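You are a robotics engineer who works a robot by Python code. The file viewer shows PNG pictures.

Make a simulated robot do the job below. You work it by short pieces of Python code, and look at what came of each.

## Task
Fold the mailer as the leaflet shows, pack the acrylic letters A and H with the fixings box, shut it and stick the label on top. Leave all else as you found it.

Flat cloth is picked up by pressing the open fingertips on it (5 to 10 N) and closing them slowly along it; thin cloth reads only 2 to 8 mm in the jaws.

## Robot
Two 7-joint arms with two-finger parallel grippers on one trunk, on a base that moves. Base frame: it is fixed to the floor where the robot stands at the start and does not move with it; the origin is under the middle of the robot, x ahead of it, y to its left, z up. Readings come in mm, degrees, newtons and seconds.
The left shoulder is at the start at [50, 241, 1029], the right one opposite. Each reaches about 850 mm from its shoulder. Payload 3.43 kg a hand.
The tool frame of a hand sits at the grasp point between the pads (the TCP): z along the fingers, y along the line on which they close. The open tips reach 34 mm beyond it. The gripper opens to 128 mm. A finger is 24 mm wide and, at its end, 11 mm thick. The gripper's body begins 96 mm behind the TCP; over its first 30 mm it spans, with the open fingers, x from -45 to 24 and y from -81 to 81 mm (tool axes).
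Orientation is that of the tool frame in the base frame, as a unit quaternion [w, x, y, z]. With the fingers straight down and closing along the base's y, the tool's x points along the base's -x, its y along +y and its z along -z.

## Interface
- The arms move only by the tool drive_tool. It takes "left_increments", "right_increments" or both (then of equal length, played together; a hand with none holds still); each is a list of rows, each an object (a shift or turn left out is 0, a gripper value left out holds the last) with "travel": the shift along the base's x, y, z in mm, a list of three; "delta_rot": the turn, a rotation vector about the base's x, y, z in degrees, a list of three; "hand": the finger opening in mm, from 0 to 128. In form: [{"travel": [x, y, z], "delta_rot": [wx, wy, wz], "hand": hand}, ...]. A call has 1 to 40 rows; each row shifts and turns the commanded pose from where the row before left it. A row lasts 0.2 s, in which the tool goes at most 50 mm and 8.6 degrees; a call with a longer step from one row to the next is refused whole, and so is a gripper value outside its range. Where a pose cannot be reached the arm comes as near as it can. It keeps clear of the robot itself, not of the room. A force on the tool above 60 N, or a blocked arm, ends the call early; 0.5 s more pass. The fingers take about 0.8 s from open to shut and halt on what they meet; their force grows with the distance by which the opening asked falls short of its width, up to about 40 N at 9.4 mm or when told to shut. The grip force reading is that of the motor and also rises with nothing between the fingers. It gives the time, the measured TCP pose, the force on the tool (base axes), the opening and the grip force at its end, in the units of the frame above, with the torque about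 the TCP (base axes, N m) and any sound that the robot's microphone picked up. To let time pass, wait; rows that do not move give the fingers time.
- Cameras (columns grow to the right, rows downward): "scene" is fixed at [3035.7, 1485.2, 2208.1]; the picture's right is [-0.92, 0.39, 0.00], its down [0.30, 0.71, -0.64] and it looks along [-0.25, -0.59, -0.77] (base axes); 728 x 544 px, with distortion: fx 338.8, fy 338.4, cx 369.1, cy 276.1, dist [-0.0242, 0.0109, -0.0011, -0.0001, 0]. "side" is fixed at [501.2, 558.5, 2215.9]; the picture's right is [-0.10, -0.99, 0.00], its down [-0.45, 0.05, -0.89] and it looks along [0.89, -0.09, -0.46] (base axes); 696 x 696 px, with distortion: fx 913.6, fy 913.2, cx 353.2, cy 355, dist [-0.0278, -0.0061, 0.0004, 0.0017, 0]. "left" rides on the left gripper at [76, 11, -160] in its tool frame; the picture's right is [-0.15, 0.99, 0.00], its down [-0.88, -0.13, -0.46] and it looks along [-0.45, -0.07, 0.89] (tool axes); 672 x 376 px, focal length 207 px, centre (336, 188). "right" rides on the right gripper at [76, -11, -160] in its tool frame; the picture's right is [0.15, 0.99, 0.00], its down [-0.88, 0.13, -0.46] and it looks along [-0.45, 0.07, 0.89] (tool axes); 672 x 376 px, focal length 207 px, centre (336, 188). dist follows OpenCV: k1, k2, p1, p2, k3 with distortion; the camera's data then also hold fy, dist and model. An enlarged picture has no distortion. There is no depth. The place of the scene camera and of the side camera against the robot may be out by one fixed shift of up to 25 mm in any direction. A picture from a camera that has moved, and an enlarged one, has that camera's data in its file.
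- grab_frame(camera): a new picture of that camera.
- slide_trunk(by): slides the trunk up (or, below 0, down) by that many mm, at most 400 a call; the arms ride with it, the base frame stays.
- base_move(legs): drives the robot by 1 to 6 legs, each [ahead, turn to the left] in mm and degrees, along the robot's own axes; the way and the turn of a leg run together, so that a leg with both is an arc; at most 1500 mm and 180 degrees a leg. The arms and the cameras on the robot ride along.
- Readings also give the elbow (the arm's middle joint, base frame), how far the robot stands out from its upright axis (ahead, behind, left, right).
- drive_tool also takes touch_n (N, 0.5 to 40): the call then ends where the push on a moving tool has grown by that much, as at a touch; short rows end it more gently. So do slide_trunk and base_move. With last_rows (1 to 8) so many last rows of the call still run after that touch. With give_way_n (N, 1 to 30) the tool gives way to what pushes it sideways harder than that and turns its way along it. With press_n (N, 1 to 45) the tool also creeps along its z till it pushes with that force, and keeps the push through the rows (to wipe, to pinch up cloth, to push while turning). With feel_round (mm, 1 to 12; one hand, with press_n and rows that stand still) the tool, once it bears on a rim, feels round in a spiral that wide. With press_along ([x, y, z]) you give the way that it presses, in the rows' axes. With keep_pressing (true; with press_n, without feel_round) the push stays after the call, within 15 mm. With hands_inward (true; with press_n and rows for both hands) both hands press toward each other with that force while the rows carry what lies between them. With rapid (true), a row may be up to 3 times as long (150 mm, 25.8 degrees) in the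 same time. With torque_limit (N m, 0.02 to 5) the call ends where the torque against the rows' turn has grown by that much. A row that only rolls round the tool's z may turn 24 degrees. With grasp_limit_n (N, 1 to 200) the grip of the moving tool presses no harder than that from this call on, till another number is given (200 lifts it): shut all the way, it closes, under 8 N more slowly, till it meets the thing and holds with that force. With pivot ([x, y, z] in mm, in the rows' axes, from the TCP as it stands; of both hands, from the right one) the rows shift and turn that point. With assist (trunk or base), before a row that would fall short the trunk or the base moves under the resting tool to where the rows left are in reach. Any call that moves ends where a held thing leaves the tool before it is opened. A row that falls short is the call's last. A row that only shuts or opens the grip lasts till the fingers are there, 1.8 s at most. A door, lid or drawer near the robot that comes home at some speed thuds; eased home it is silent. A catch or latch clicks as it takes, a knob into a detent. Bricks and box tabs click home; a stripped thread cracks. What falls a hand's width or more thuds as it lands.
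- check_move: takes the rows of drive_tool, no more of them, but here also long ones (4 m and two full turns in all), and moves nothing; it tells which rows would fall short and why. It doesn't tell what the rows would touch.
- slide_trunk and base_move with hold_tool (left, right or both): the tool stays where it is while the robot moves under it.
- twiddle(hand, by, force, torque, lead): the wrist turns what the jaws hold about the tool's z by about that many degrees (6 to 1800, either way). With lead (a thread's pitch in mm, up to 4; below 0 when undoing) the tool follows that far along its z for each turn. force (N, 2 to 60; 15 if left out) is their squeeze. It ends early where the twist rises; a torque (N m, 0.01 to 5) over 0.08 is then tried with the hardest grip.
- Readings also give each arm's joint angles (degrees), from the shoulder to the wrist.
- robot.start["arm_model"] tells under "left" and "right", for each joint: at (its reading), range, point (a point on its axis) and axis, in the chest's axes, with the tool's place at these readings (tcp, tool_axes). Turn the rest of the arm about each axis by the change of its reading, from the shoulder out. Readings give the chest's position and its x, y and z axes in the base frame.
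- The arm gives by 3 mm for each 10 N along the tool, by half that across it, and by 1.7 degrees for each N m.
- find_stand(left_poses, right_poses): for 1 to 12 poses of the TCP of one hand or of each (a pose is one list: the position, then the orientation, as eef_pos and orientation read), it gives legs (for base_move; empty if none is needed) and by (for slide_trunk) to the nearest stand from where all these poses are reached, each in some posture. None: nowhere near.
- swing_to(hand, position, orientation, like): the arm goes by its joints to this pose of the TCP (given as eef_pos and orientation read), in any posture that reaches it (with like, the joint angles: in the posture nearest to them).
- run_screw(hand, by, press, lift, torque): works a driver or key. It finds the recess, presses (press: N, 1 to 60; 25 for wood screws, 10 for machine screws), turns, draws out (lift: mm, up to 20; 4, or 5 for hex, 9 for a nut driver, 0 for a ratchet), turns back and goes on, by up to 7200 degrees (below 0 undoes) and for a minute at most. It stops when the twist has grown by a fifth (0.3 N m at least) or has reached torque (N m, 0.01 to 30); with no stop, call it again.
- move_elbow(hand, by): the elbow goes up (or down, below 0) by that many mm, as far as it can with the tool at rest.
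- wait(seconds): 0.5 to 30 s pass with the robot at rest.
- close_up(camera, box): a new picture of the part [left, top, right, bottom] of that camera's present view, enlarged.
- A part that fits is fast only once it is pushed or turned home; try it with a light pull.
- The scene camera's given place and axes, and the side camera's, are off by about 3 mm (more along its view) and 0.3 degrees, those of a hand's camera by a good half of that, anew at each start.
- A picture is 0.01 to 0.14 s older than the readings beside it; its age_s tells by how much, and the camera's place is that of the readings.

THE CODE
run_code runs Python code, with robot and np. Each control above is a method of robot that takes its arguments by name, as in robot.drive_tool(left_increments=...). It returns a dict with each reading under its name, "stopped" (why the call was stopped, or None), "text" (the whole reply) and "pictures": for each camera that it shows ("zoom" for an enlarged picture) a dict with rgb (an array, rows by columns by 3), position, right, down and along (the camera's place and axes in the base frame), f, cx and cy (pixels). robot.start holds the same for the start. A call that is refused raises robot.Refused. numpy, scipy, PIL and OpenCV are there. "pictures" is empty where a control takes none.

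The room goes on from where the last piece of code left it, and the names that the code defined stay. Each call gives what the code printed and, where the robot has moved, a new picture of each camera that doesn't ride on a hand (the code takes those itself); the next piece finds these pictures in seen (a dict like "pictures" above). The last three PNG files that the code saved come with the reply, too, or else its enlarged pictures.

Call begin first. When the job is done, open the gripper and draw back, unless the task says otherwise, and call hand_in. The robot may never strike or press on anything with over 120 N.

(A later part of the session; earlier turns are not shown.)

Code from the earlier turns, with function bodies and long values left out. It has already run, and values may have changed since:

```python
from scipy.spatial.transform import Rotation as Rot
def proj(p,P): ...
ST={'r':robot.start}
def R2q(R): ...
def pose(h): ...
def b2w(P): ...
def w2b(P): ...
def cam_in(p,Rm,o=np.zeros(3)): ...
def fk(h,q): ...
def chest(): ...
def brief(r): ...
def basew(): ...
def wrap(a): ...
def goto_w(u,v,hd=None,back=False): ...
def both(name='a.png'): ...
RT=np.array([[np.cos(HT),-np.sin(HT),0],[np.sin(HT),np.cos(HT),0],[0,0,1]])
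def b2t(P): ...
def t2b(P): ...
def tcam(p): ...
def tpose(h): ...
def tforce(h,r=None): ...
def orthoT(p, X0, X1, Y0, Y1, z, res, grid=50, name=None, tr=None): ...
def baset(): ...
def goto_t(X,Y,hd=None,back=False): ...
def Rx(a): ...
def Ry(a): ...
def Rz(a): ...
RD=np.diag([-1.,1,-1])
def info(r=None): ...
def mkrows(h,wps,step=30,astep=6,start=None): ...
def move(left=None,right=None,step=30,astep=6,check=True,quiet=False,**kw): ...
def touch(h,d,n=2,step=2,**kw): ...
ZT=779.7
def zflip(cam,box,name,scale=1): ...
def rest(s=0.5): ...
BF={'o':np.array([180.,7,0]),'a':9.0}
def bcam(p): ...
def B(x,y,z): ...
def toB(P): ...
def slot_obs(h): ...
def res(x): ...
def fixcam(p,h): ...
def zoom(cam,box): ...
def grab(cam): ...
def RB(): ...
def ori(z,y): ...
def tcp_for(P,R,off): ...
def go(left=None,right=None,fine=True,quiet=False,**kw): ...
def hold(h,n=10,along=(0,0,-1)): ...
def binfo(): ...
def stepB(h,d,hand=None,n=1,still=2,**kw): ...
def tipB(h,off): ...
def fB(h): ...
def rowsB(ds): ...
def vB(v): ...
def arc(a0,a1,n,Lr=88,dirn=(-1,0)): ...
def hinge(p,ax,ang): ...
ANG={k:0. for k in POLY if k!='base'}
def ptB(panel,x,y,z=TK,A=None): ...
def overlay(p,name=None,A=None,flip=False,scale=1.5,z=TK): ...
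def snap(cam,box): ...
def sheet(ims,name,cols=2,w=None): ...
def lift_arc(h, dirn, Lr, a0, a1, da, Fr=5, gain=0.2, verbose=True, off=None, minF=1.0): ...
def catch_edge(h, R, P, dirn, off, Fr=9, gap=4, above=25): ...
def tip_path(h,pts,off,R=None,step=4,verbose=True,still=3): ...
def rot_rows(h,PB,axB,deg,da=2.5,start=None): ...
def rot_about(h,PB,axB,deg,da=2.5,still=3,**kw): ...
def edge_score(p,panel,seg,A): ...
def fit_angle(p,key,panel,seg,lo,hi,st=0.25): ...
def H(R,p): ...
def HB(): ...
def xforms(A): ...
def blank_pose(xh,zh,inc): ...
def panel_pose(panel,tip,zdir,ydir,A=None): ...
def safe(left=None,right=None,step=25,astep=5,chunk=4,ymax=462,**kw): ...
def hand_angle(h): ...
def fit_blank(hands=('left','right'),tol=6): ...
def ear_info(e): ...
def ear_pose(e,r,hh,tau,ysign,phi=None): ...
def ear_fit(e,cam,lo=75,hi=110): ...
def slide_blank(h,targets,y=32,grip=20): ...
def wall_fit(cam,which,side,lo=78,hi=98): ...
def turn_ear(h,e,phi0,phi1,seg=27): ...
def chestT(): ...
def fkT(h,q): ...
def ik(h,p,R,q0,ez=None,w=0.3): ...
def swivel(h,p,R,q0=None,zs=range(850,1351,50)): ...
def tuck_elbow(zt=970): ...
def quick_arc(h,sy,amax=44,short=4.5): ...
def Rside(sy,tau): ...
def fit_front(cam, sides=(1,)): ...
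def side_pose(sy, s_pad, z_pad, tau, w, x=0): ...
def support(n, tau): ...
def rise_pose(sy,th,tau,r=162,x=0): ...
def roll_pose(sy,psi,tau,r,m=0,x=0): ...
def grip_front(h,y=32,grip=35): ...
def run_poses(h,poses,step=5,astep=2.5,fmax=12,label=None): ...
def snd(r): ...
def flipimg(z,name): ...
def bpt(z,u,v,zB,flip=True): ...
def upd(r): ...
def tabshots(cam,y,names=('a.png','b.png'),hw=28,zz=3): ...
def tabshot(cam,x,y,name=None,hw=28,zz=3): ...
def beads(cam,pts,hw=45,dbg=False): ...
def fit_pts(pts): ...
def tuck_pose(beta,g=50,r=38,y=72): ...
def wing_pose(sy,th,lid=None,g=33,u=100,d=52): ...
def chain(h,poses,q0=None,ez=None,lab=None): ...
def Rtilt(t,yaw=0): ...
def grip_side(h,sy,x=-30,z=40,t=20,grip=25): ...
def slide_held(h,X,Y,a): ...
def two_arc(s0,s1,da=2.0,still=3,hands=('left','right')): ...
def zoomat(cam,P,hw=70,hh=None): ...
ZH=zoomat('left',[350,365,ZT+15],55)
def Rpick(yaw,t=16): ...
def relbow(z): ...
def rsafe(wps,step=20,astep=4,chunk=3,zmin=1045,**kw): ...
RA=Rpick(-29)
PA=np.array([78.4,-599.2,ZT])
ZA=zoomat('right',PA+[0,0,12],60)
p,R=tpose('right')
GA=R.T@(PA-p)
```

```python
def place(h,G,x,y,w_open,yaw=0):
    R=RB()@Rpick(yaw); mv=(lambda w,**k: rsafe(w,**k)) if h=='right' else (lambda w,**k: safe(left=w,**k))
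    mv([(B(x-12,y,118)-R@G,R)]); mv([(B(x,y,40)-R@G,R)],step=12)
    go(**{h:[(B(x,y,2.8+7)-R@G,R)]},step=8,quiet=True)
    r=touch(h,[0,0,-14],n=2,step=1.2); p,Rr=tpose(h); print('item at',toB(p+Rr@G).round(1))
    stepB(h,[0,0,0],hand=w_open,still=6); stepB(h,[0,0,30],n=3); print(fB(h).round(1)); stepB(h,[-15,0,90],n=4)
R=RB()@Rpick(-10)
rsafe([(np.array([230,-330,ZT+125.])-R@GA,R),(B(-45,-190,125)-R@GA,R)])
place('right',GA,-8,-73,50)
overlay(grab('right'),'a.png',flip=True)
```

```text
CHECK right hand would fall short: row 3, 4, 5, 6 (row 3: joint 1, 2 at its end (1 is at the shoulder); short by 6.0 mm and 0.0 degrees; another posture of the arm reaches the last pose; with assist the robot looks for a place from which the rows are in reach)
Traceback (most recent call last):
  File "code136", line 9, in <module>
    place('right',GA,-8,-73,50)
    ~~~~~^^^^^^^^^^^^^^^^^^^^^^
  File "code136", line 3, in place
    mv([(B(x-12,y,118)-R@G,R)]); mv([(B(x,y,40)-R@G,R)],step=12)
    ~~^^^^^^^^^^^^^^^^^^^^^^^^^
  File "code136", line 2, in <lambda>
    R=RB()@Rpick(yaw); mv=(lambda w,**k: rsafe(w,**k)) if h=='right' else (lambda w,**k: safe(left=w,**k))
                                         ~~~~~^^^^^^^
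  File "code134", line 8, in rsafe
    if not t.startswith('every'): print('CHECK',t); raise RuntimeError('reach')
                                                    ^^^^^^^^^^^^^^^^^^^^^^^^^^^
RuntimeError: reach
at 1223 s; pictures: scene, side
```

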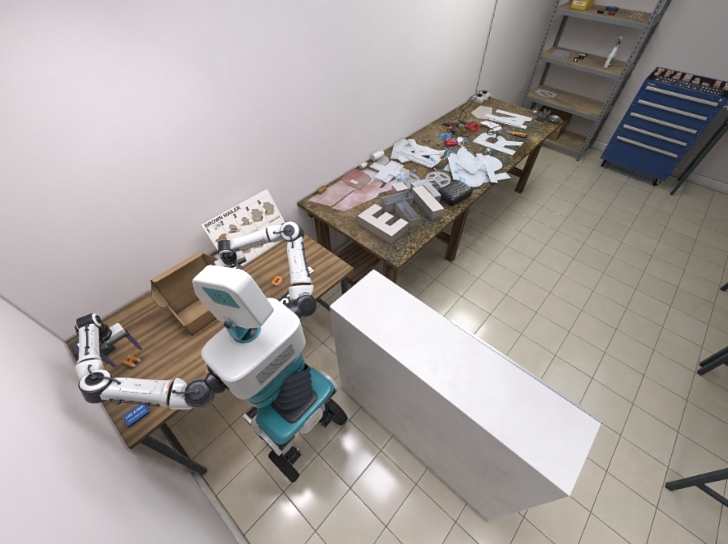

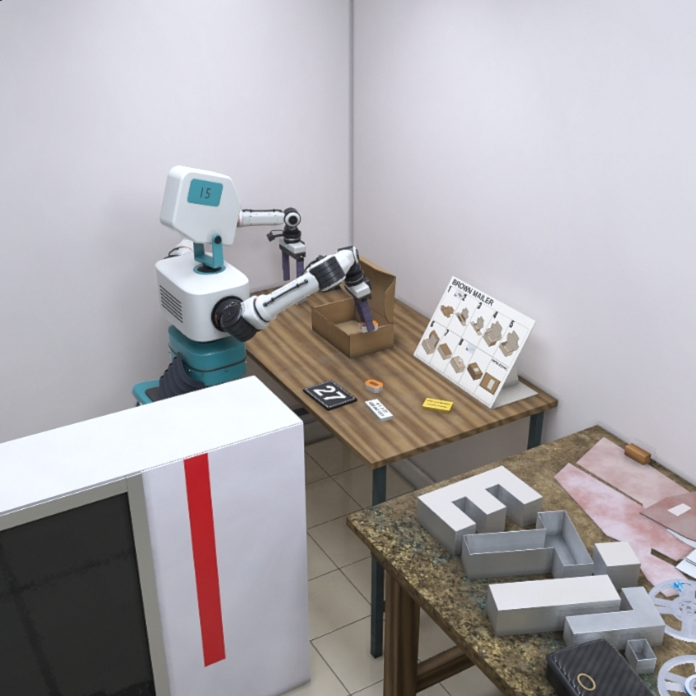

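```python
info()
p,R=tpose('right')
for P,RR in [(p,R),(np.array([150,-500,ZT+200.]),Rpick(-40)),(np.array([100,-560,ZT+200.]),Rpick(-50,0))]:
    print(P.round()); swivel('right',P,RR,q0=np.array([100,50,-85,100,-90,90,-120.]),zs=range(1000,1301,60)); print('  flipped'); swivel('right',P,RR,zs=range(1000,1301,60))
```

```text
t=1223.2 stop=None
 left: tcp=[325.7 356.1 890.1] z=[-0.  0. -1.] y=[-0.  1.  0.] F=[ 0.2 -0.4  0. ] w=100.1 ff=0.1 el=[  33.  425. 1139.] q=[110, 43, -115, 66, 108, -87, 17]
 right: tcp=[ 305.9 -208.1  945.1] z=[ 0.27 -0.05 -0.96] y=[ 0.17  0.99 -0.  ] F=[ 0.5 -0.6  0.1] w=38.7 ff=15.6 el=[  45. -414. 1234.] q=[-48, 146, 52, 99, -73, 69, -114]
[ 306. -208.  945.]
   [  95. -434. 1060.] [  87.   39.  -66.   99. -105.  106. -113.]
   [  81. -445. 1120.] [ 103.   42.  -88.   99.  -94.   94. -111.]
   [  65. -439. 1180.] [ 119.   40. -109.   99.  -84.   81. -111.]
   [  44. -413. 1240.] [ 134.   33. -130.   99.  -71.   68. -114.]
   [  24. -367. 1290.] [ 144.   23. -147.   99.  -56.   55. -122.]
  flipped
   [  65. -439. 1180.] [ -61.  140.   71.   99.  -84.   81. -111.]
   [  44. -413. 1240.] [ -46.  147.   50.   99.  -71.   68. -114.]
[ 150. -500.  980.]
   [-137. -573. 1062.] [ 170.   92. -140.  116.  -94.  112. -117.]
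   [-165. -570. 1120.] [  34.  101.  -12.  116.  -87.   99. -117.]
   [-184. -552. 1180.] [  25.  113.  -12.  116.  -79.   86. -118.]
   [-192. -519. 1240.] [  18.  126.  -15.  116.  -70.   73. -122.]
   [-186. -466. 1300.] [  12.  141.  -20.  116.  -57.   58. -130.]
  flipped
   [-137. -573. 1062.] [ 170.   92. -140.  116.  -94.  112. -117.]
   [-165. -570. 1120.] [  34.  101.  -12.  116.  -87.   99. -117.]
   [-184. -552. 1180.] [  25.  113.  -12.  116.  -79.   86. -118.]
   [-192. -519. 1240.] [  18.  126.  -15.  116.  -70.   73. -122.]
   [-186. -466. 1300.] [  12.  141.  -20.  116.  -57.   58. -130.]
[ 100. -560.  980.]
   [-185. -569. 1120.] [  47.  103.  -28.   99.  -77.  108. -124.]
   [-198. -551. 1180.] [  30.  115.  -23.   99.  -67.   95. -128.]
   [-197. -519. 1240.] [  19.  127.  -26.   99.  -56.   83. -135.]
   [-173. -467. 1300.] [   8.  141.  -32.   99.  -40.   71. -146.]
  flipped
   [-185. -569. 1120.] [  47.  103.  -28.   99.  -77.  108. -124.]
   [-198. -551. 1180.] [  30.  115.  -23.   99.  -67.   95. -128.]
   [-197. -519. 1240.] [  19.  127.  -26.   99.  -56.   83. -135.]
   [-173. -467. 1300.] [   8.  141.  -32.   99.  -40.   71. -146.]
at 1223 s; pictures: none, as the robot has not moved
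```

```python
def quatT(R):
    q=Rot.from_matrix(RT@R).as_quat(); return [float(q[3]),float(q[0]),float(q[1]),float(q[2])]
def t2b_(p):
    pb=np.array(ST['r']['right_eef_pos']); return pb+RT@(np.array(p)-b2t(pb))
def unflip(P,R,ez=1130):
    q0=np.array(ST['r']['right_joint angles']); qn=q0.copy(); qn[0]+=180; qn[1]=180-qn[1]; qn[2]-=180
    q,e,el=ik('right',P,R,np.r_[110,75,-90,q0[3:]],ez,0.1); print('now',q0.round(),'target',q.round(),e,el.round())
    dev=[]; 
    for s in np.linspace(0,1,11):
        Pq,Rq,pts=fkT('right',q0+(q-q0)*s); dev.append((*(Pq-P).round(),*pts[3].round()))
    print(np.array(dev)); return q
P=np.array([200,-470,ZT+200.]); R=Rpick(-35)
rsafe([(P,R)]); relbow(1140); qn=unflip(P,R)
```

```text
r elbow [-111. -562. 1129.] -> [-116. -559. 1140.]
now [ -14.  103.   31.  110.  -86.   94. -118.] target [ 160.   78. -141.  110.  -87.   97. -117.] 0.00121874248634806 [-114. -562. 1130.]
[[   1.   -1.   -4. -118. -561. 1139.]
 [ -14.  -22.   -9. -138. -566. 1128.]
 [ -23.  -31.  -20. -150. -570. 1112.]
 [ -26.  -29.  -32. -153. -572. 1095.]
 [ -23.  -19.  -42. -149. -573. 1080.]
 [ -16.   -4.  -48. -138. -572. 1072.]
 [  -8.   10.  -47. -125. -571. 1071.]
 [  -0.   21.  -41. -112. -569. 1078.]
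 [   5.   24.  -31. -105. -567. 1092.]
 [   5.   17.  -17. -105. -564. 1110.]
 [   0.    0.    0. -114. -562. 1130.]]
at 1230 s; pictures: scene, side
```

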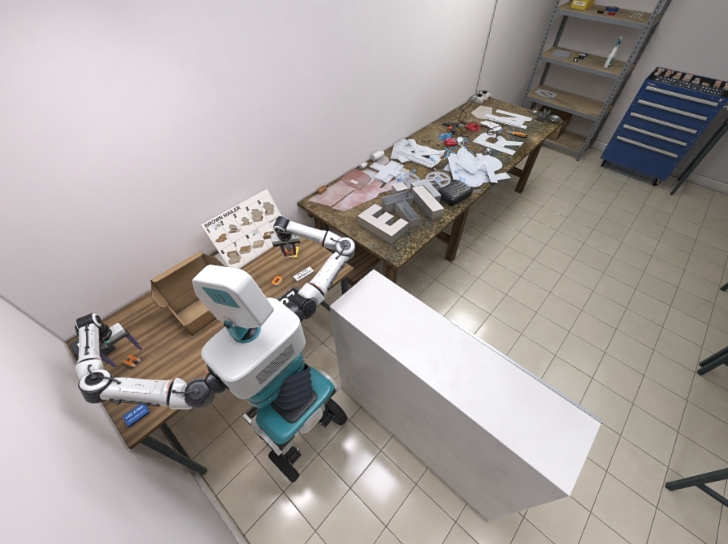

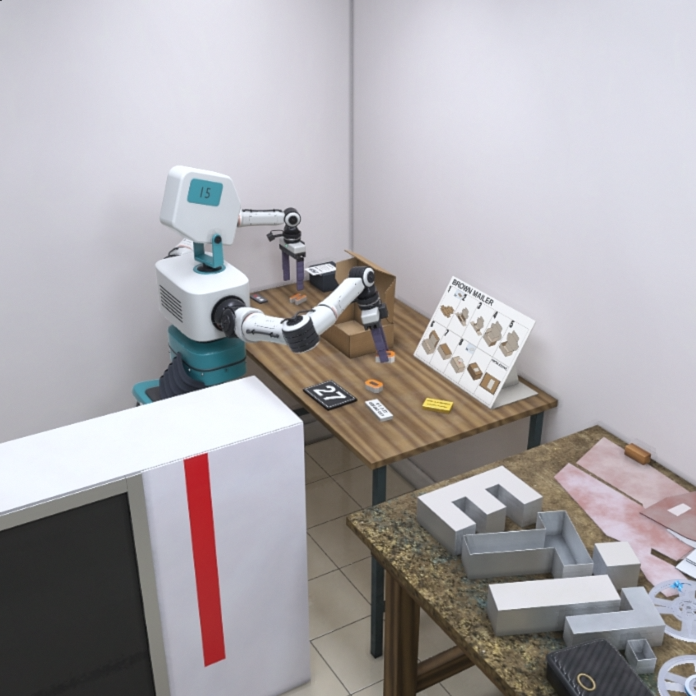

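```python
qn=unflip(P,R,1112)
r=upd(robot.swing_to(hand='right',position=[float(x) for x in t2b_(P)],orientation=quatT(R),like=[float(x) for x in qn])); info()
if ST['r']['right_joint angles'][1]<90 and ST['r']['right_gripper_width']>35:
    R=RB()@Rpick(-10)
    rsafe([(np.array([250,-330,ZT+135.])-R@GA,R),(B(-45,-190,125)-R@GA,R)])
    place('right',GA,-8,-73,50)
    overlay(grab('right'),'a.png',flip=True)
```

```text
now [ -14.  103.   31.  110.  -86.   94. -118.] target [ 145.   81. -123.  110.  -90.  100. -117.] 0.0009121737248584254 [-107. -564. 1112.]
[[   1.   -1.   -4. -118. -561. 1139.]
 [ -13.  -22.   -7. -137. -566. 1129.]
 [ -23.  -33.  -14. -149. -569. 1115.]
 [ -28.  -35.  -24. -154. -572. 1100.]
 [ -27.  -30.  -33. -152. -573. 1086.]
 [ -23.  -20.  -39. -144. -573. 1075.]
 [ -16.   -8.  -40. -133. -572. 1071.]
 [  -9.    2.  -36. -121. -570. 1073.]
 [  -3.    8.  -28. -111. -568. 1081.]
 [   1.    8.  -16. -106. -566. 1095.]
 [   0.    0.    0. -107. -564. 1112.]]
t=1235.4 stop=None
 left: tcp=[325.7 356.1 890.2] z=[ 0.  0. -1.] y=[-0.  1.  0.] F=[-0.3 -0.6  0. ] w=100.1 ff=0.1 el=[  31.  427. 1146.] q=[110, 43, -115, 66, 108, -86, 17]
 right: tcp=[ 199.6 -469.7  979.8] z=[ 0.22 -0.16 -0.96] y=[ 0.57  0.82 -0.  ] F=[ 0.4 -0.3 -0.4] w=38.7 ff=15.2 el=[-102. -565. 1107.] q=[133, 82, -110, 110, -92, 102, -117]
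   >> stopped in row 8 (right hand) : the force on the tool changed by as much as was asked; the commanded pose now lies on the row's line, as far along as the tool got
t=1251.7 stop=stopped in row 8 (right hand): the force on the tool changed by as much as was asked; the commanded pose now lies on the row's line, as far along as the tool got
 left: tcp=[325.6 356.1 890.1] z=[-0.  0. -1.] y=[-0.  1.  0.] F=[-0.6  0.9 -0.4] w=100.1 ff=0.0 el=[  31.  425. 1142.] q=[110, 43, -115, 66, 108, -86, 17]
 right: tcp=[343.7 -92.7 822.8] z=[ 0.28  0.   -0.96] y=[-0.01  1.    0.  ] F=[ 0.1  0.4 -0.2] w=38.7 ff=15.5 el=[ 127. -343. 1123.] q=[102, 21, -111, 85, -92, 68, -112]
item at [ -7.5 -70.7   4.8]
[ 0.1 -0.   1.4]
at 1257 s; pictures: scene, side, a.png
```

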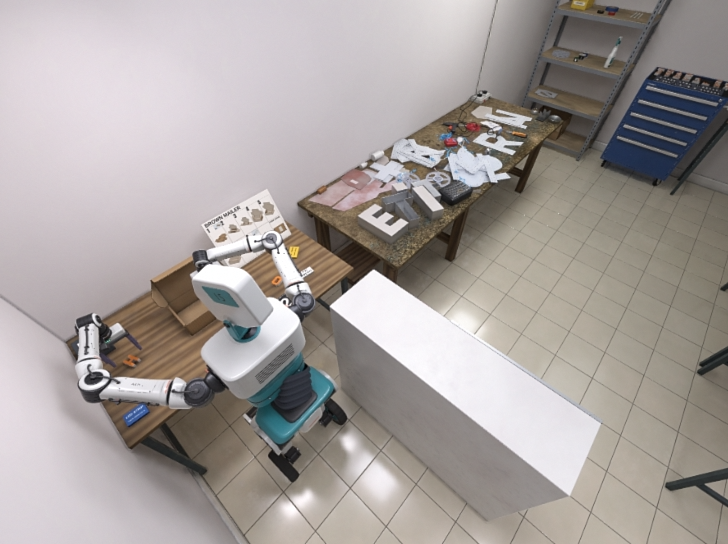

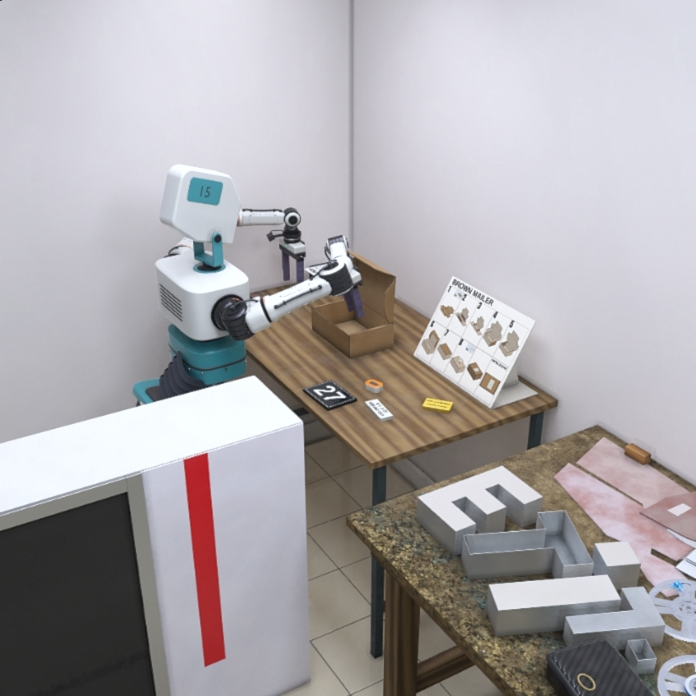

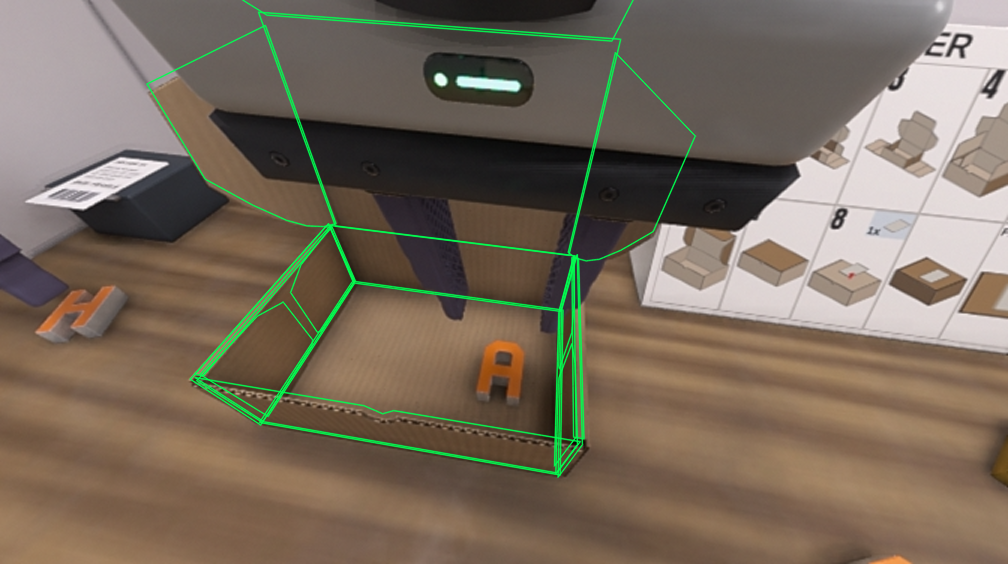

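```python
R=Rpick(-20)
rsafe([(B(-55,-200,165),R),(np.array([300,-545,ZT+135.]),Rpick(-45),100)])
RH=Rpick(23.4); PH=np.array([346,363.1,ZT])
safe(left=[(tcp_for(PH+[0,0,62],RH,[0,0,34]),RH,62)],chunk=2); info()
ZH=zoomat('left',PH+[0,0,12],60); orthoT(ZH,286,406,303,423,ZT+21,0.15,10,'a.png')
ZX=zoomat('right',[338,-575,ZT+12],90); orthoT(ZX,258,418,-655,-495,ZT+20,0.2,10,'b.png'); flipimg(grab('right'),'c.png'); print(tcam(ZX)['position'])
```

```text
t=1269.8 stop=None
 left: tcp=[336.1 360.2 875.1] z=[ 0.26  0.11 -0.96] y=[-0.4   0.92  0.  ] F=[ 0.  -0.7 -0.5] w=61.8 ff=0.1 el=[   6.  452. 1144.] q=[112, 50, -118, 85, 92, -72, 54]
 right: tcp=[ 298.6 -545.3  912. ] z=[ 0.2  -0.19 -0.96] y=[0.7  0.71 0.  ] F=[-0.4 -0.7  0.8] w=99.5 ff=0.0 el=[ -44. -549. 1120.] q=[119, 71, -116, 83, -94, 84, -122]
[ 203.73 -470.08 1044.48]
at 1270 s; pictures: scene, side, a.png, b.png, c.png
```

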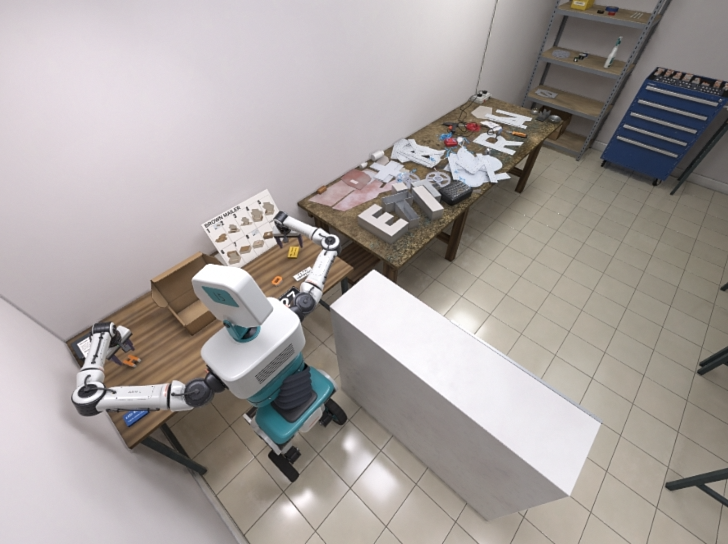

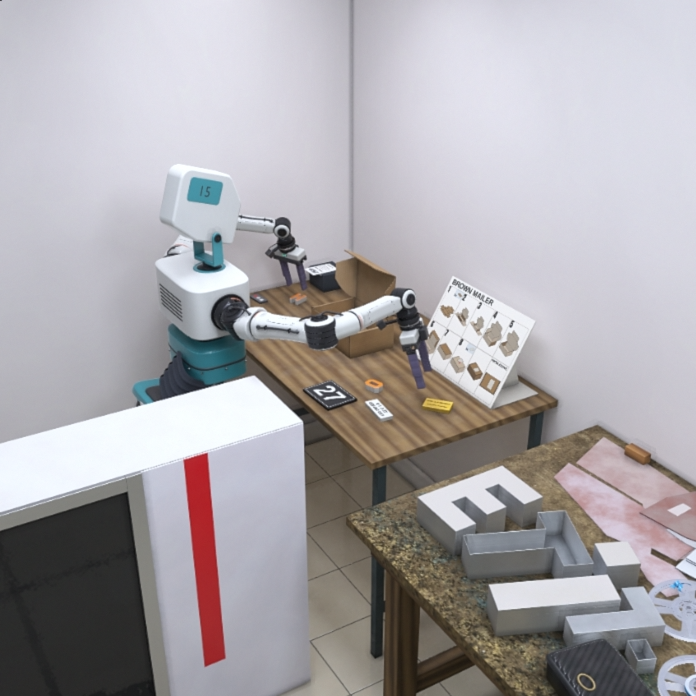

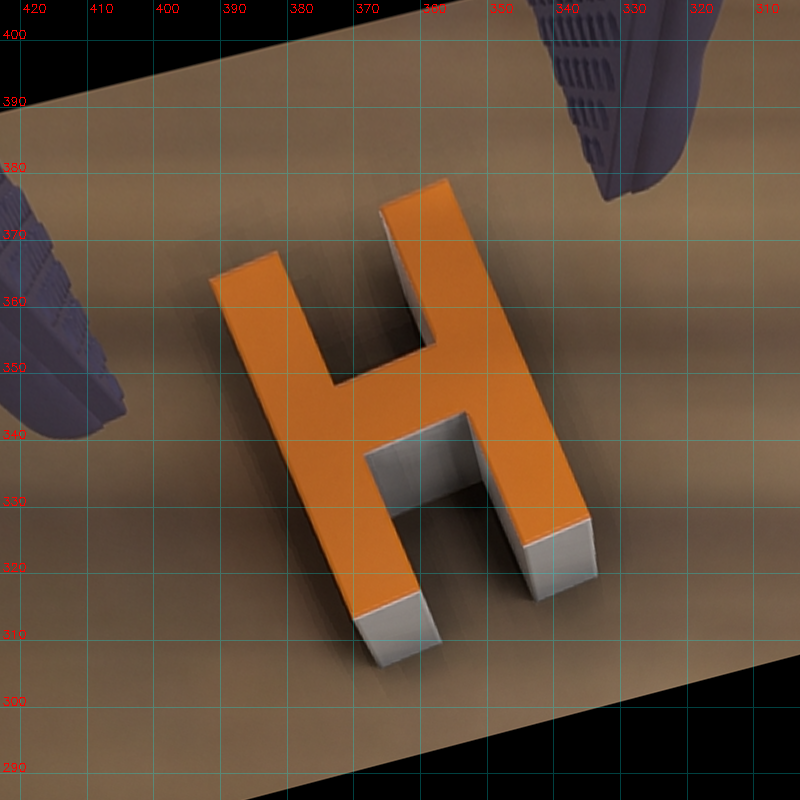

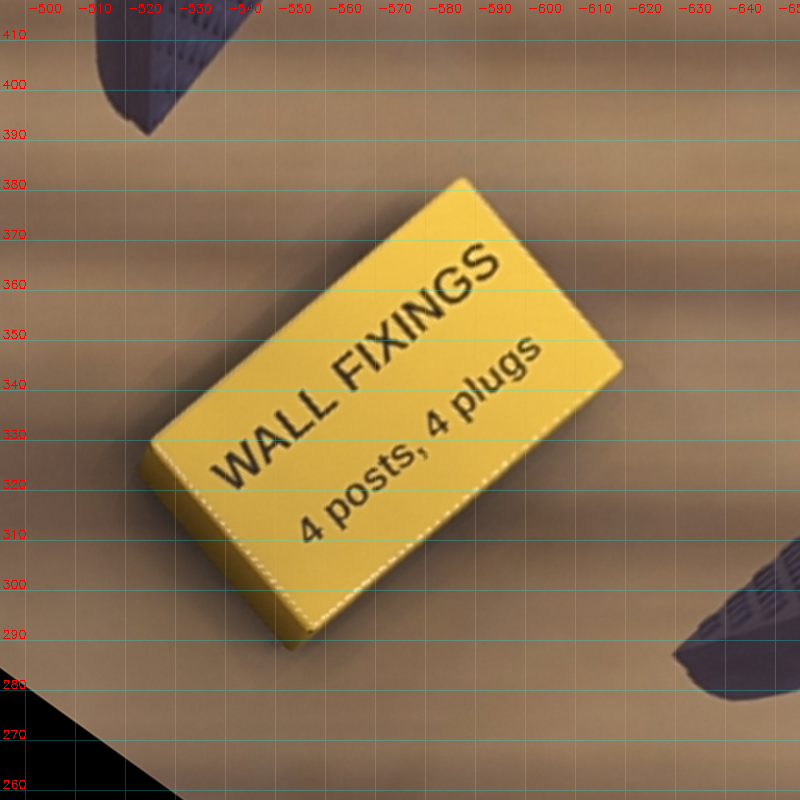

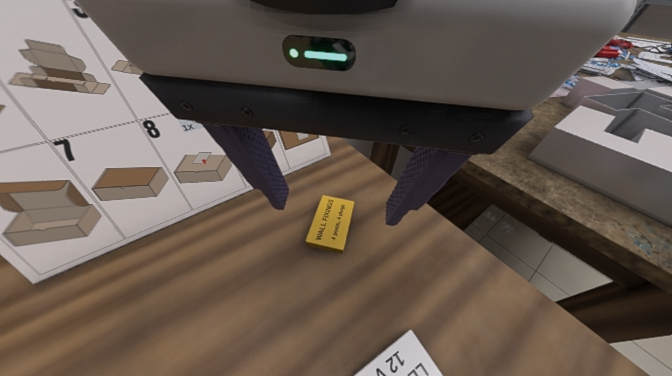

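```python
safe(left=[(tcp_for(PH+[0,0,22],RH,[0,0,34]),RH,56)],step=12,chunk=2)
go(left=[(tcp_for(PH+[0,0,7],RH,[0,0,34]),RH)],step=5,quiet=True); print(tforce('left').round(1))
stepB('left',[0,0,0],hand=0,still=7,grasp_limit_n=18); info()
p,R=tpose('left'); GH=R.T@(PH-p); print(GH)
safe(left=[(p+[0,0,40],R)],step=8,chunk=3); safe(left=[(p+[0,-30,125],R)],step=20,chunk=2); print(ST['r']['left_gripper_width'])
R=RB()@Rpick(5)
safe(left=[(B(-45,200,125)-R@GH,R)],chunk=2)
place('left',GH,-8,73,50)
overlay(grab('left'),'a.png',flip=True)
```

```text
[-0.2 -0.2  0.1]
t=1277.2 stop=None
 left: tcp=[337.5 359.5 819.1] z=[ 0.26  0.11 -0.96] y=[-0.4   0.92 -0.  ] F=[ 0.2  0.  -0.3] w=37.9 ff=16.0 el=[  10.  453. 1122.] q=[108, 50, -121, 85, 89, -65, 56]
 right: tcp=[ 298.6 -545.3  912. ] z=[ 0.2  -0.19 -0.96] y=[0.7  0.71 0.  ] F=[-0.3 -0.6 -0.6] w=99.5 ff=0.0 el=[ -44. -547. 1119.] q=[119, 71, -116, 83, -94, 84, -122]
[ 2.09  0.03 40.42]
37.9
   >> stopped in row 8 (left hand) : the force on the tool changed by as much as was asked; the commanded pose now lies on the row's line, as far along as the tool got
t=1295.7 stop=stopped in row 8 (left hand): the force on the tool changed by as much as was asked; the commanded pose now lies on the row's line, as far along as the tool got
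 left: tcp=[344.3  51.  823.9] z=[ 0.28  0.   -0.96] y=[-0.01  1.    0.  ] F=[ 0.3 -0.5  0.5] w=37.9 ff=15.2 el=[ 112.  284. 1135.] q=[104, 13, -114, 80, 92, -64, 65]
 right: tcp=[ 298.5 -545.4  912. ] z=[ 0.2  -0.19 -0.96] y=[0.7  0.71 0.  ] F=[-0.7 -0.3  0.1] w=99.5 ff=0.1 el=[ -46. -547. 1118.] q=[119, 71, -116, 83, -95, 84, -122]
item at [-7.2 73.9  4.8]
[0.1 0.2 0.1]
at 1300 s; pictures: scene, side, a.png
```

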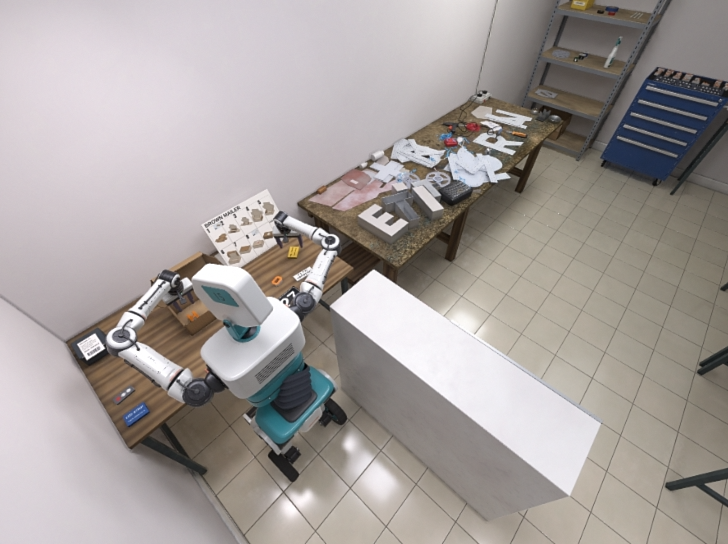

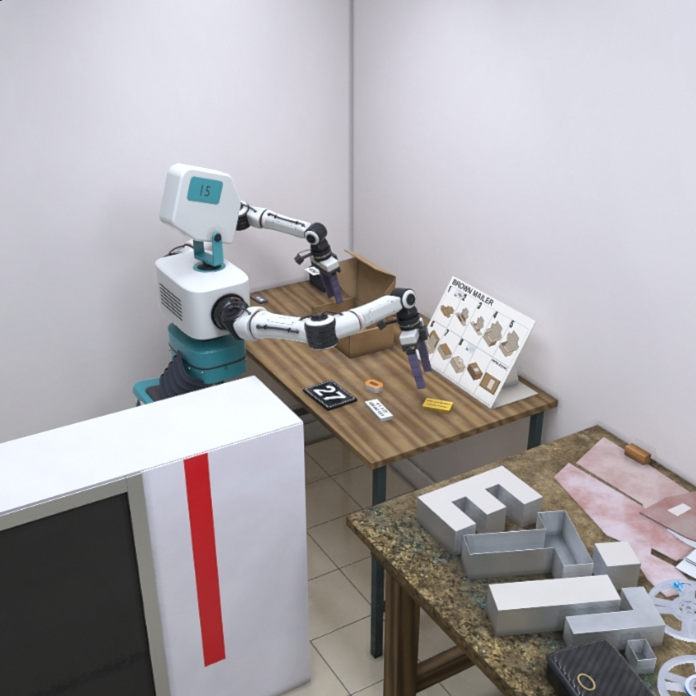

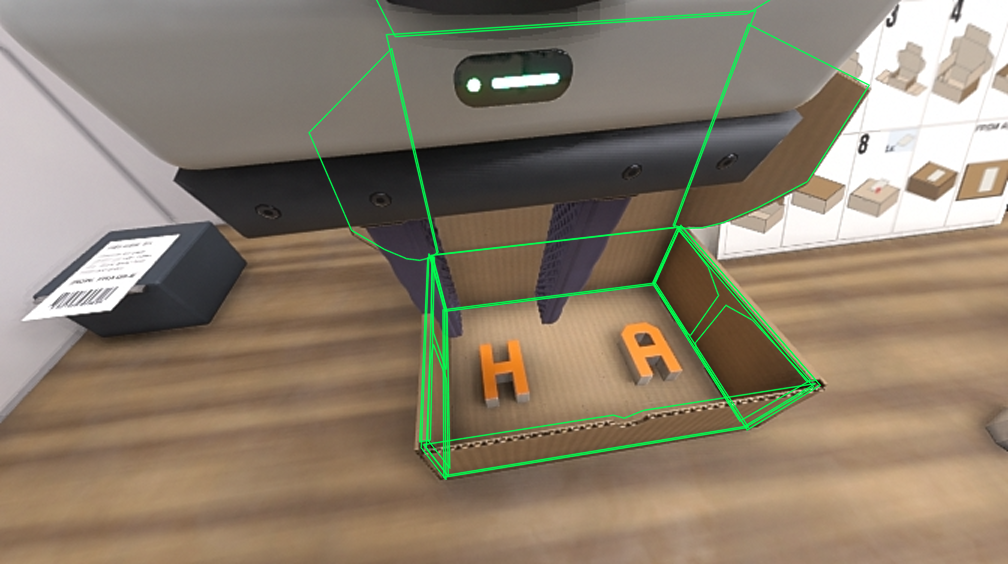

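```python
safe(left=[(B(-55,200,170),Rpick(0))],chunk=2)
RX=Rpick(-49.5); PX=np.array([341.7,-575.6,ZT])
rsafe([(tcp_for(PX+[0,0,45],RX,[0,0,34]),RX,72)])
ZX=zoomat('right',PX+[0,0,8],100); orthoT(ZX,258,418,-655,-495,ZT+12,0.2,10,'b.png')
rsafe([(tcp_for(PX+[0,0,22],RX,[0,0,34]),RX,70)],step=12); flipimg(grab('right'),'c.png')
```

```text
at 1307 s; pictures: scene, side, b.png, c.png
```

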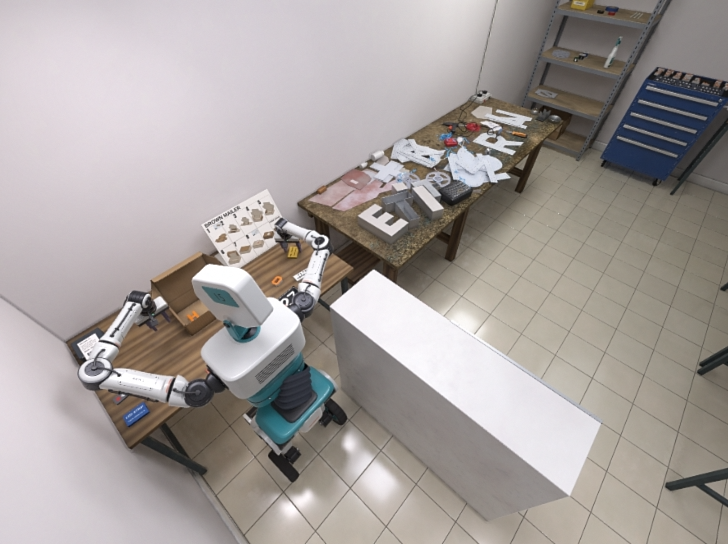

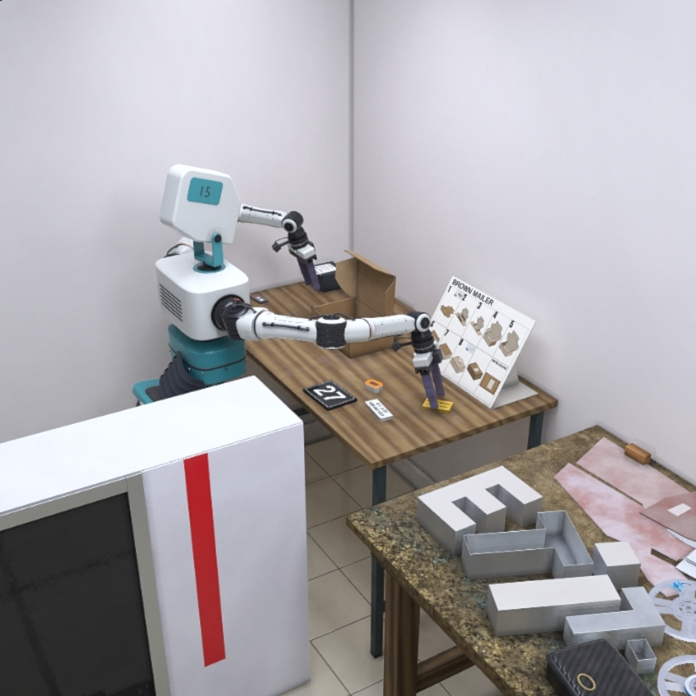

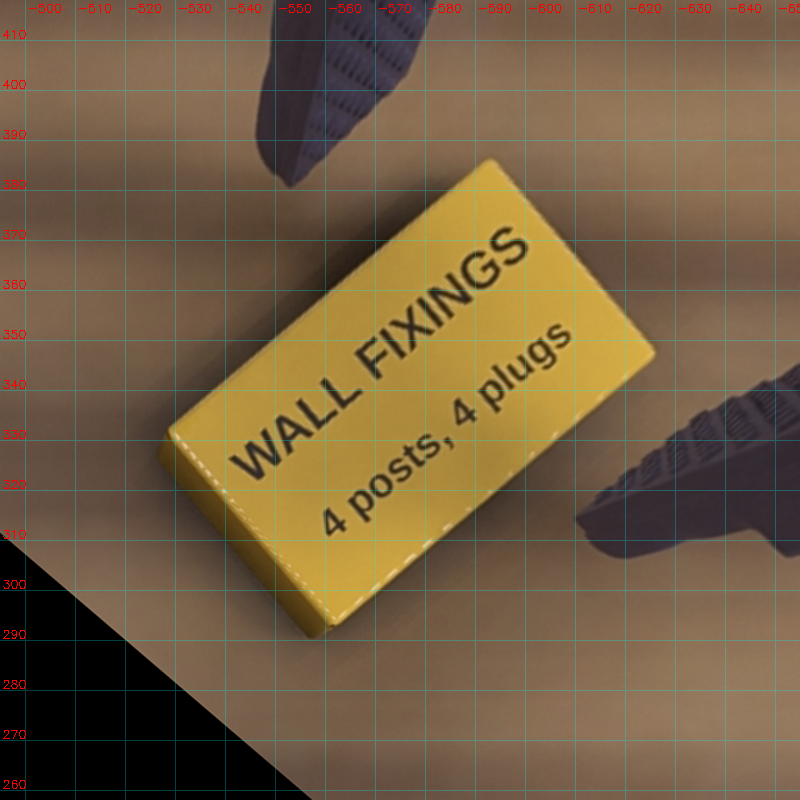

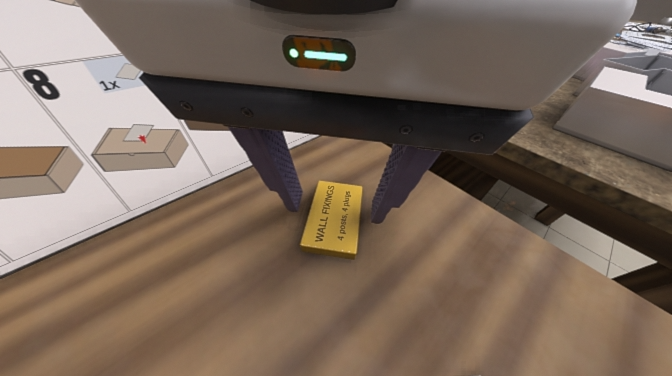

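```python
RX=Rpick(-50); PX=np.array([339.7,-577.2,ZT])
go(right=[(tcp_for(PX+[0,0,6.5],RX,[0,0,34]),RX)],step=5,quiet=True); print(tforce('right').round(1))
stepB('right',[0,0,0],hand=0,still=8,grasp_limit_n=20); info()
p,R=tpose('right'); GX=R.T@(PX-p); print(GX)
rsafe([(p+[0,0,25],R)],step=6); info(); flipimg(grab('right'),'c.png')
if ST['r']['right_gripper_width']>45:
    rsafe([(p+[-20,30,125],R)],step=15)
    R=RB()@Rpick(-10)
    rsafe([(np.array([290,-330,ZT+130.])-R@GX,R),(B(-45,-190,125)-R@GX,R)])
    print(ST['r']['right_gripper_width']); flipimg(grab('right'),'b.png')
```

```text
[ 0.6  1.  -0.1]
t=1312.5 stop=None
 left: tcp=[306.4 177.8 948.9] z=[ 0.28 -0.   -0.96] y=[-0.  1. -0.] F=[0.6 0.3 0.1] w=50.3 ff=0.1 el=[  42.  400. 1181.] q=[117, 37, -108, 95, 99, -77, 53]
 right: tcp=[ 333.7 -572.2  820. ] z=[ 0.17 -0.21 -0.96] y=[ 0.77  0.64 -0.  ] F=[-0.4 -0.1 -0.4] w=51.1 ff=19.0 el=[  -5. -527. 1096.] q=[104, 64, -116, 69, -93, 71, -121]
[ 3.62  1.47 40.86]
t=1315.0 stop=None
 left: tcp=[306.5 177.8 948.9] z=[ 0.28 -0.   -0.96] y=[-0.  1. -0.] F=[-0.6  0.7  0.3] w=50.3 ff=0.0 el=[  42.  400. 1181.] q=[118, 37, -108, 95, 99, -77, 53]
 right: tcp=[ 334.8 -570.2  845.3] z=[ 0.17 -0.21 -0.96] y=[ 0.77  0.64 -0.  ] F=[-0.2 -0.2 -0.7] w=51.1 ff=18.6 el=[  -5. -529. 1105.] q=[106, 64, -115, 69, -93, 74, -122]
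51.1
at 1326 s; pictures: scene, side, c.png, b.png
```

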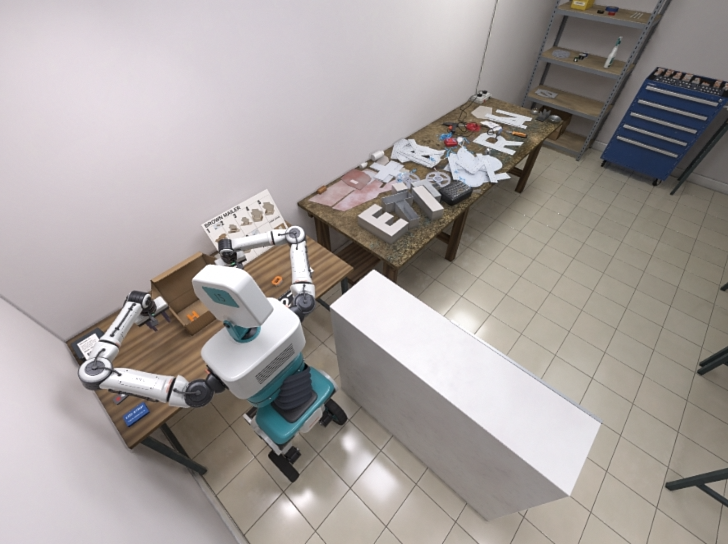

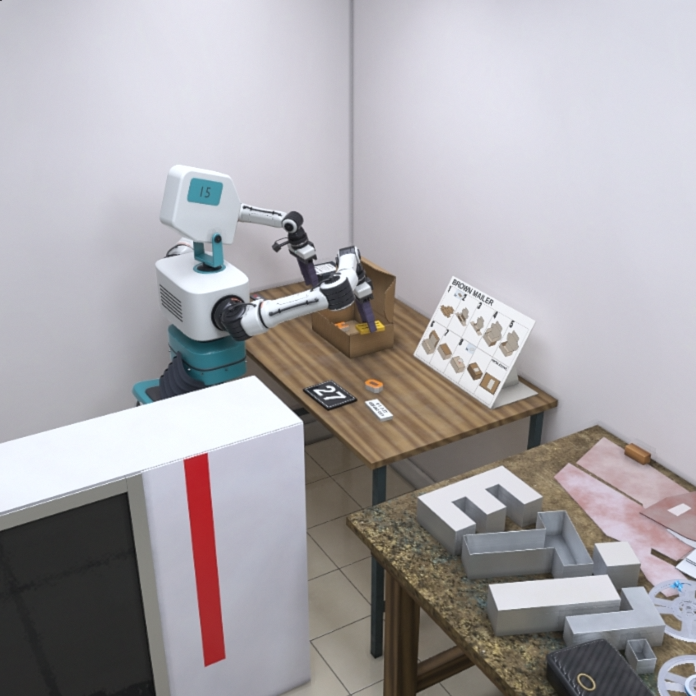

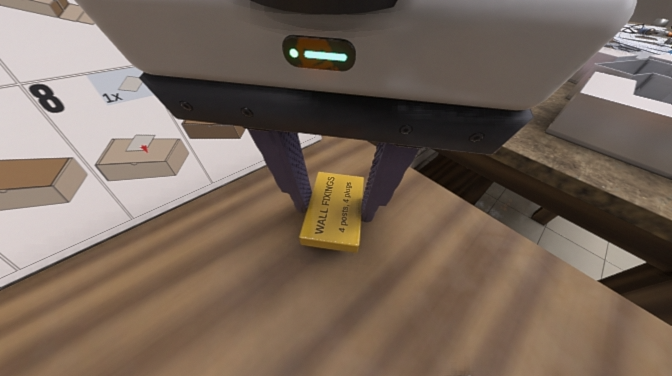

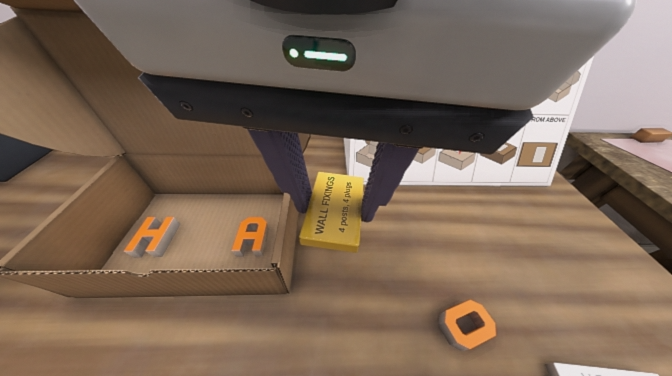

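```python
place('right',GX,-5,1,61)
overlay(grab('right'),'a.png',flip=True)
z=zoomat('right',B(0,0,10),150,100); orthoT(z,-110,110,-150,150,ZT+2.8,0.3,20,'b.png',bcam)
```

```text
>> stopped in row 9 (right hand) : the force on the tool changed by as much as was asked; the commanded pose now lies on the row's line, as far along as the tool got
t=1338.9 stop=stopped in row 9 (right hand): the force on the tool changed by as much as was asked; the commanded pose now lies on the row's line, as far along as the tool got
 left: tcp=[306.7 176.2 948.9] z=[ 0.28 -0.   -0.96] y=[-0.  1. -0.] F=[ 0.1 -0.3  0. ] w=50.3 ff=0.0 el=[  37.  397. 1184.] q=[119, 37, -110, 95, 100, -77, 53]
 right: tcp=[347.9 -24.2 823.7] z=[ 0.27 -0.   -0.96] y=[-0.01  1.   -0.  ] F=[-0.8 -1.   0.1] w=51.1 ff=19.0 el=[ 140. -278. 1120.] q=[101, 9, -110, 75, -89, 70, -112]
item at [-5.4 -0.1  3.7]
[-0.2  0.3  0.7]
at 1343 s; pictures: scene, side, a.png, b.png
```

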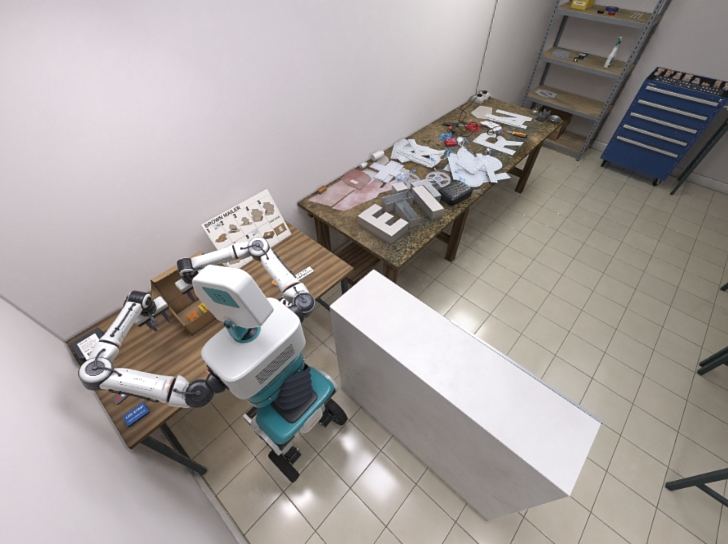

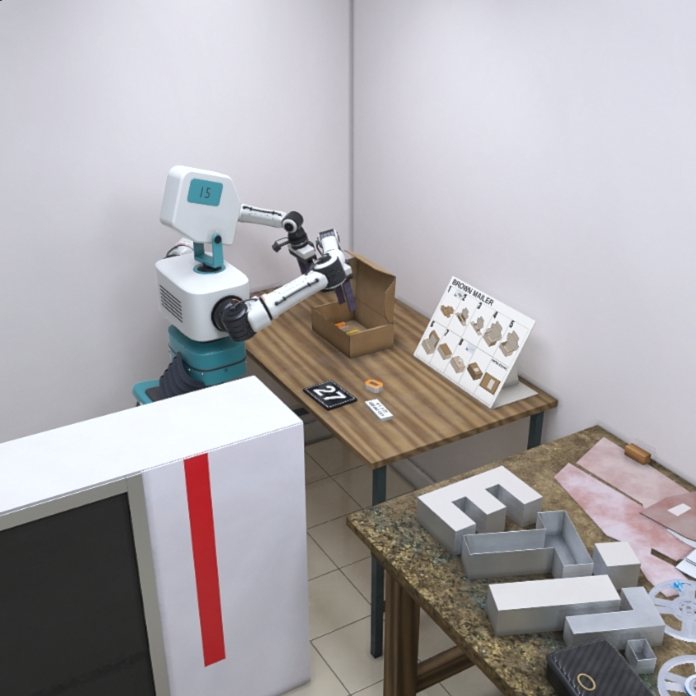

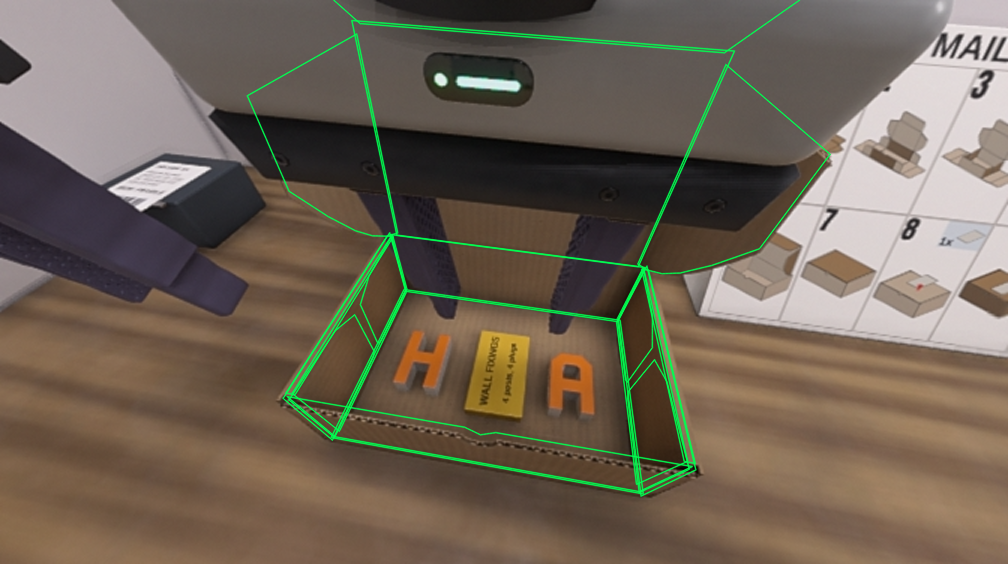

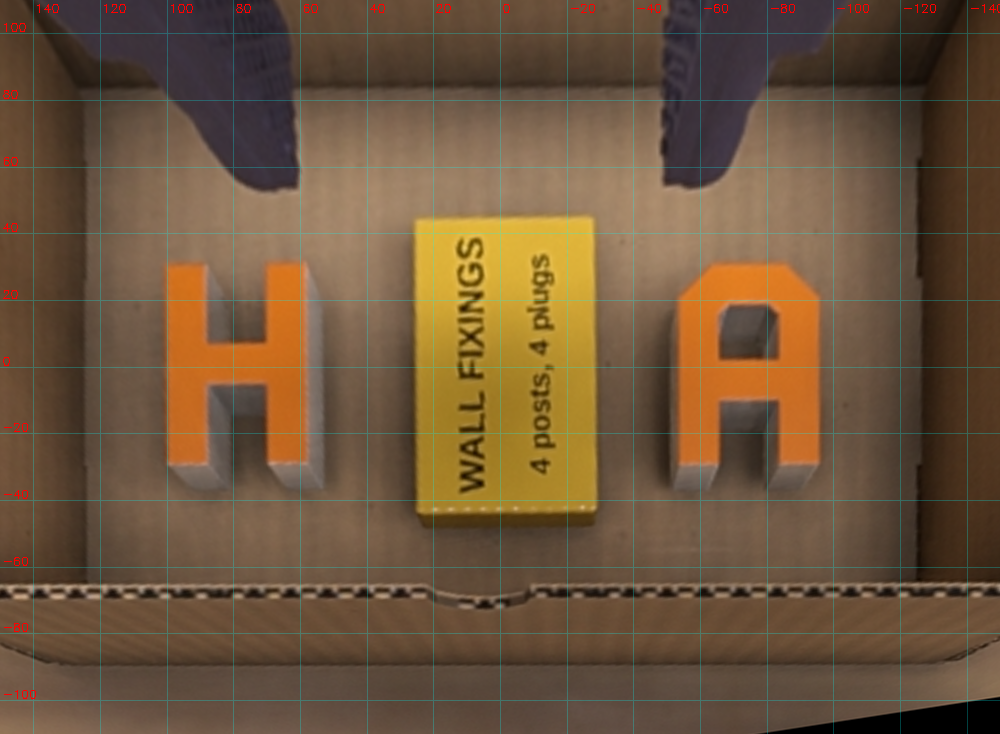

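```python
BF['o']=np.r_[B(-1.4,-0.4,0)[:2],0]; ANG['front']=87.3
LID=-3.5; ANG['lid']=LID; th=57
pL,RLw=wing_pose(1,th,LID); pR,RRw=wing_pose(-1,th,LID)
rsafe([(B(-90,-120,200),Rpick(0),36),(B(-110,-200,270),Rz(-70)@RD),(pR-RRw[:,2]*66+[-45,0,0],RRw)])
safe(left=[(pL-RLw[:,2]*66+[-30,0,0],RLw,36),(pL-RLw[:,2]*62,RLw)],right=[(pR-RRw[:,2]*62,RRw)],chunk=3); info()
overlay(zoom('left',[210,20,450,230]),'a.png',flip=True); overlay(zoom('right',[210,20,450,230]),'b.png',flip=True); overlay(zoom('side',[275,205,475,405]),'c.png')
```

```text
t=1364.2 stop=None
 left: tcp=[ 373.   156.2 1055.4] z=[ 0.39 -0.29 -0.87] y=[ 0.54  0.84 -0.04] F=[ 0.1 -0.2  0.8] w=36.1 ff=0.0 el=[  45.  395. 1184.] q=[116, 36, -96, 76, 108, -75, 7]
 right: tcp=[ 372.7 -200.3 1055.2] z=[ 0.38  0.3  -0.87] y=[ 0.55 -0.84 -0.05] F=[-0.8  0.  -0.1] w=36.1 ff=0.1 el=[  43. -446. 1210.] q=[128, 41, -113, 82, -64, 68, 7]
at 1364 s; pictures: scene, side, a.png, b.png, c.png
```

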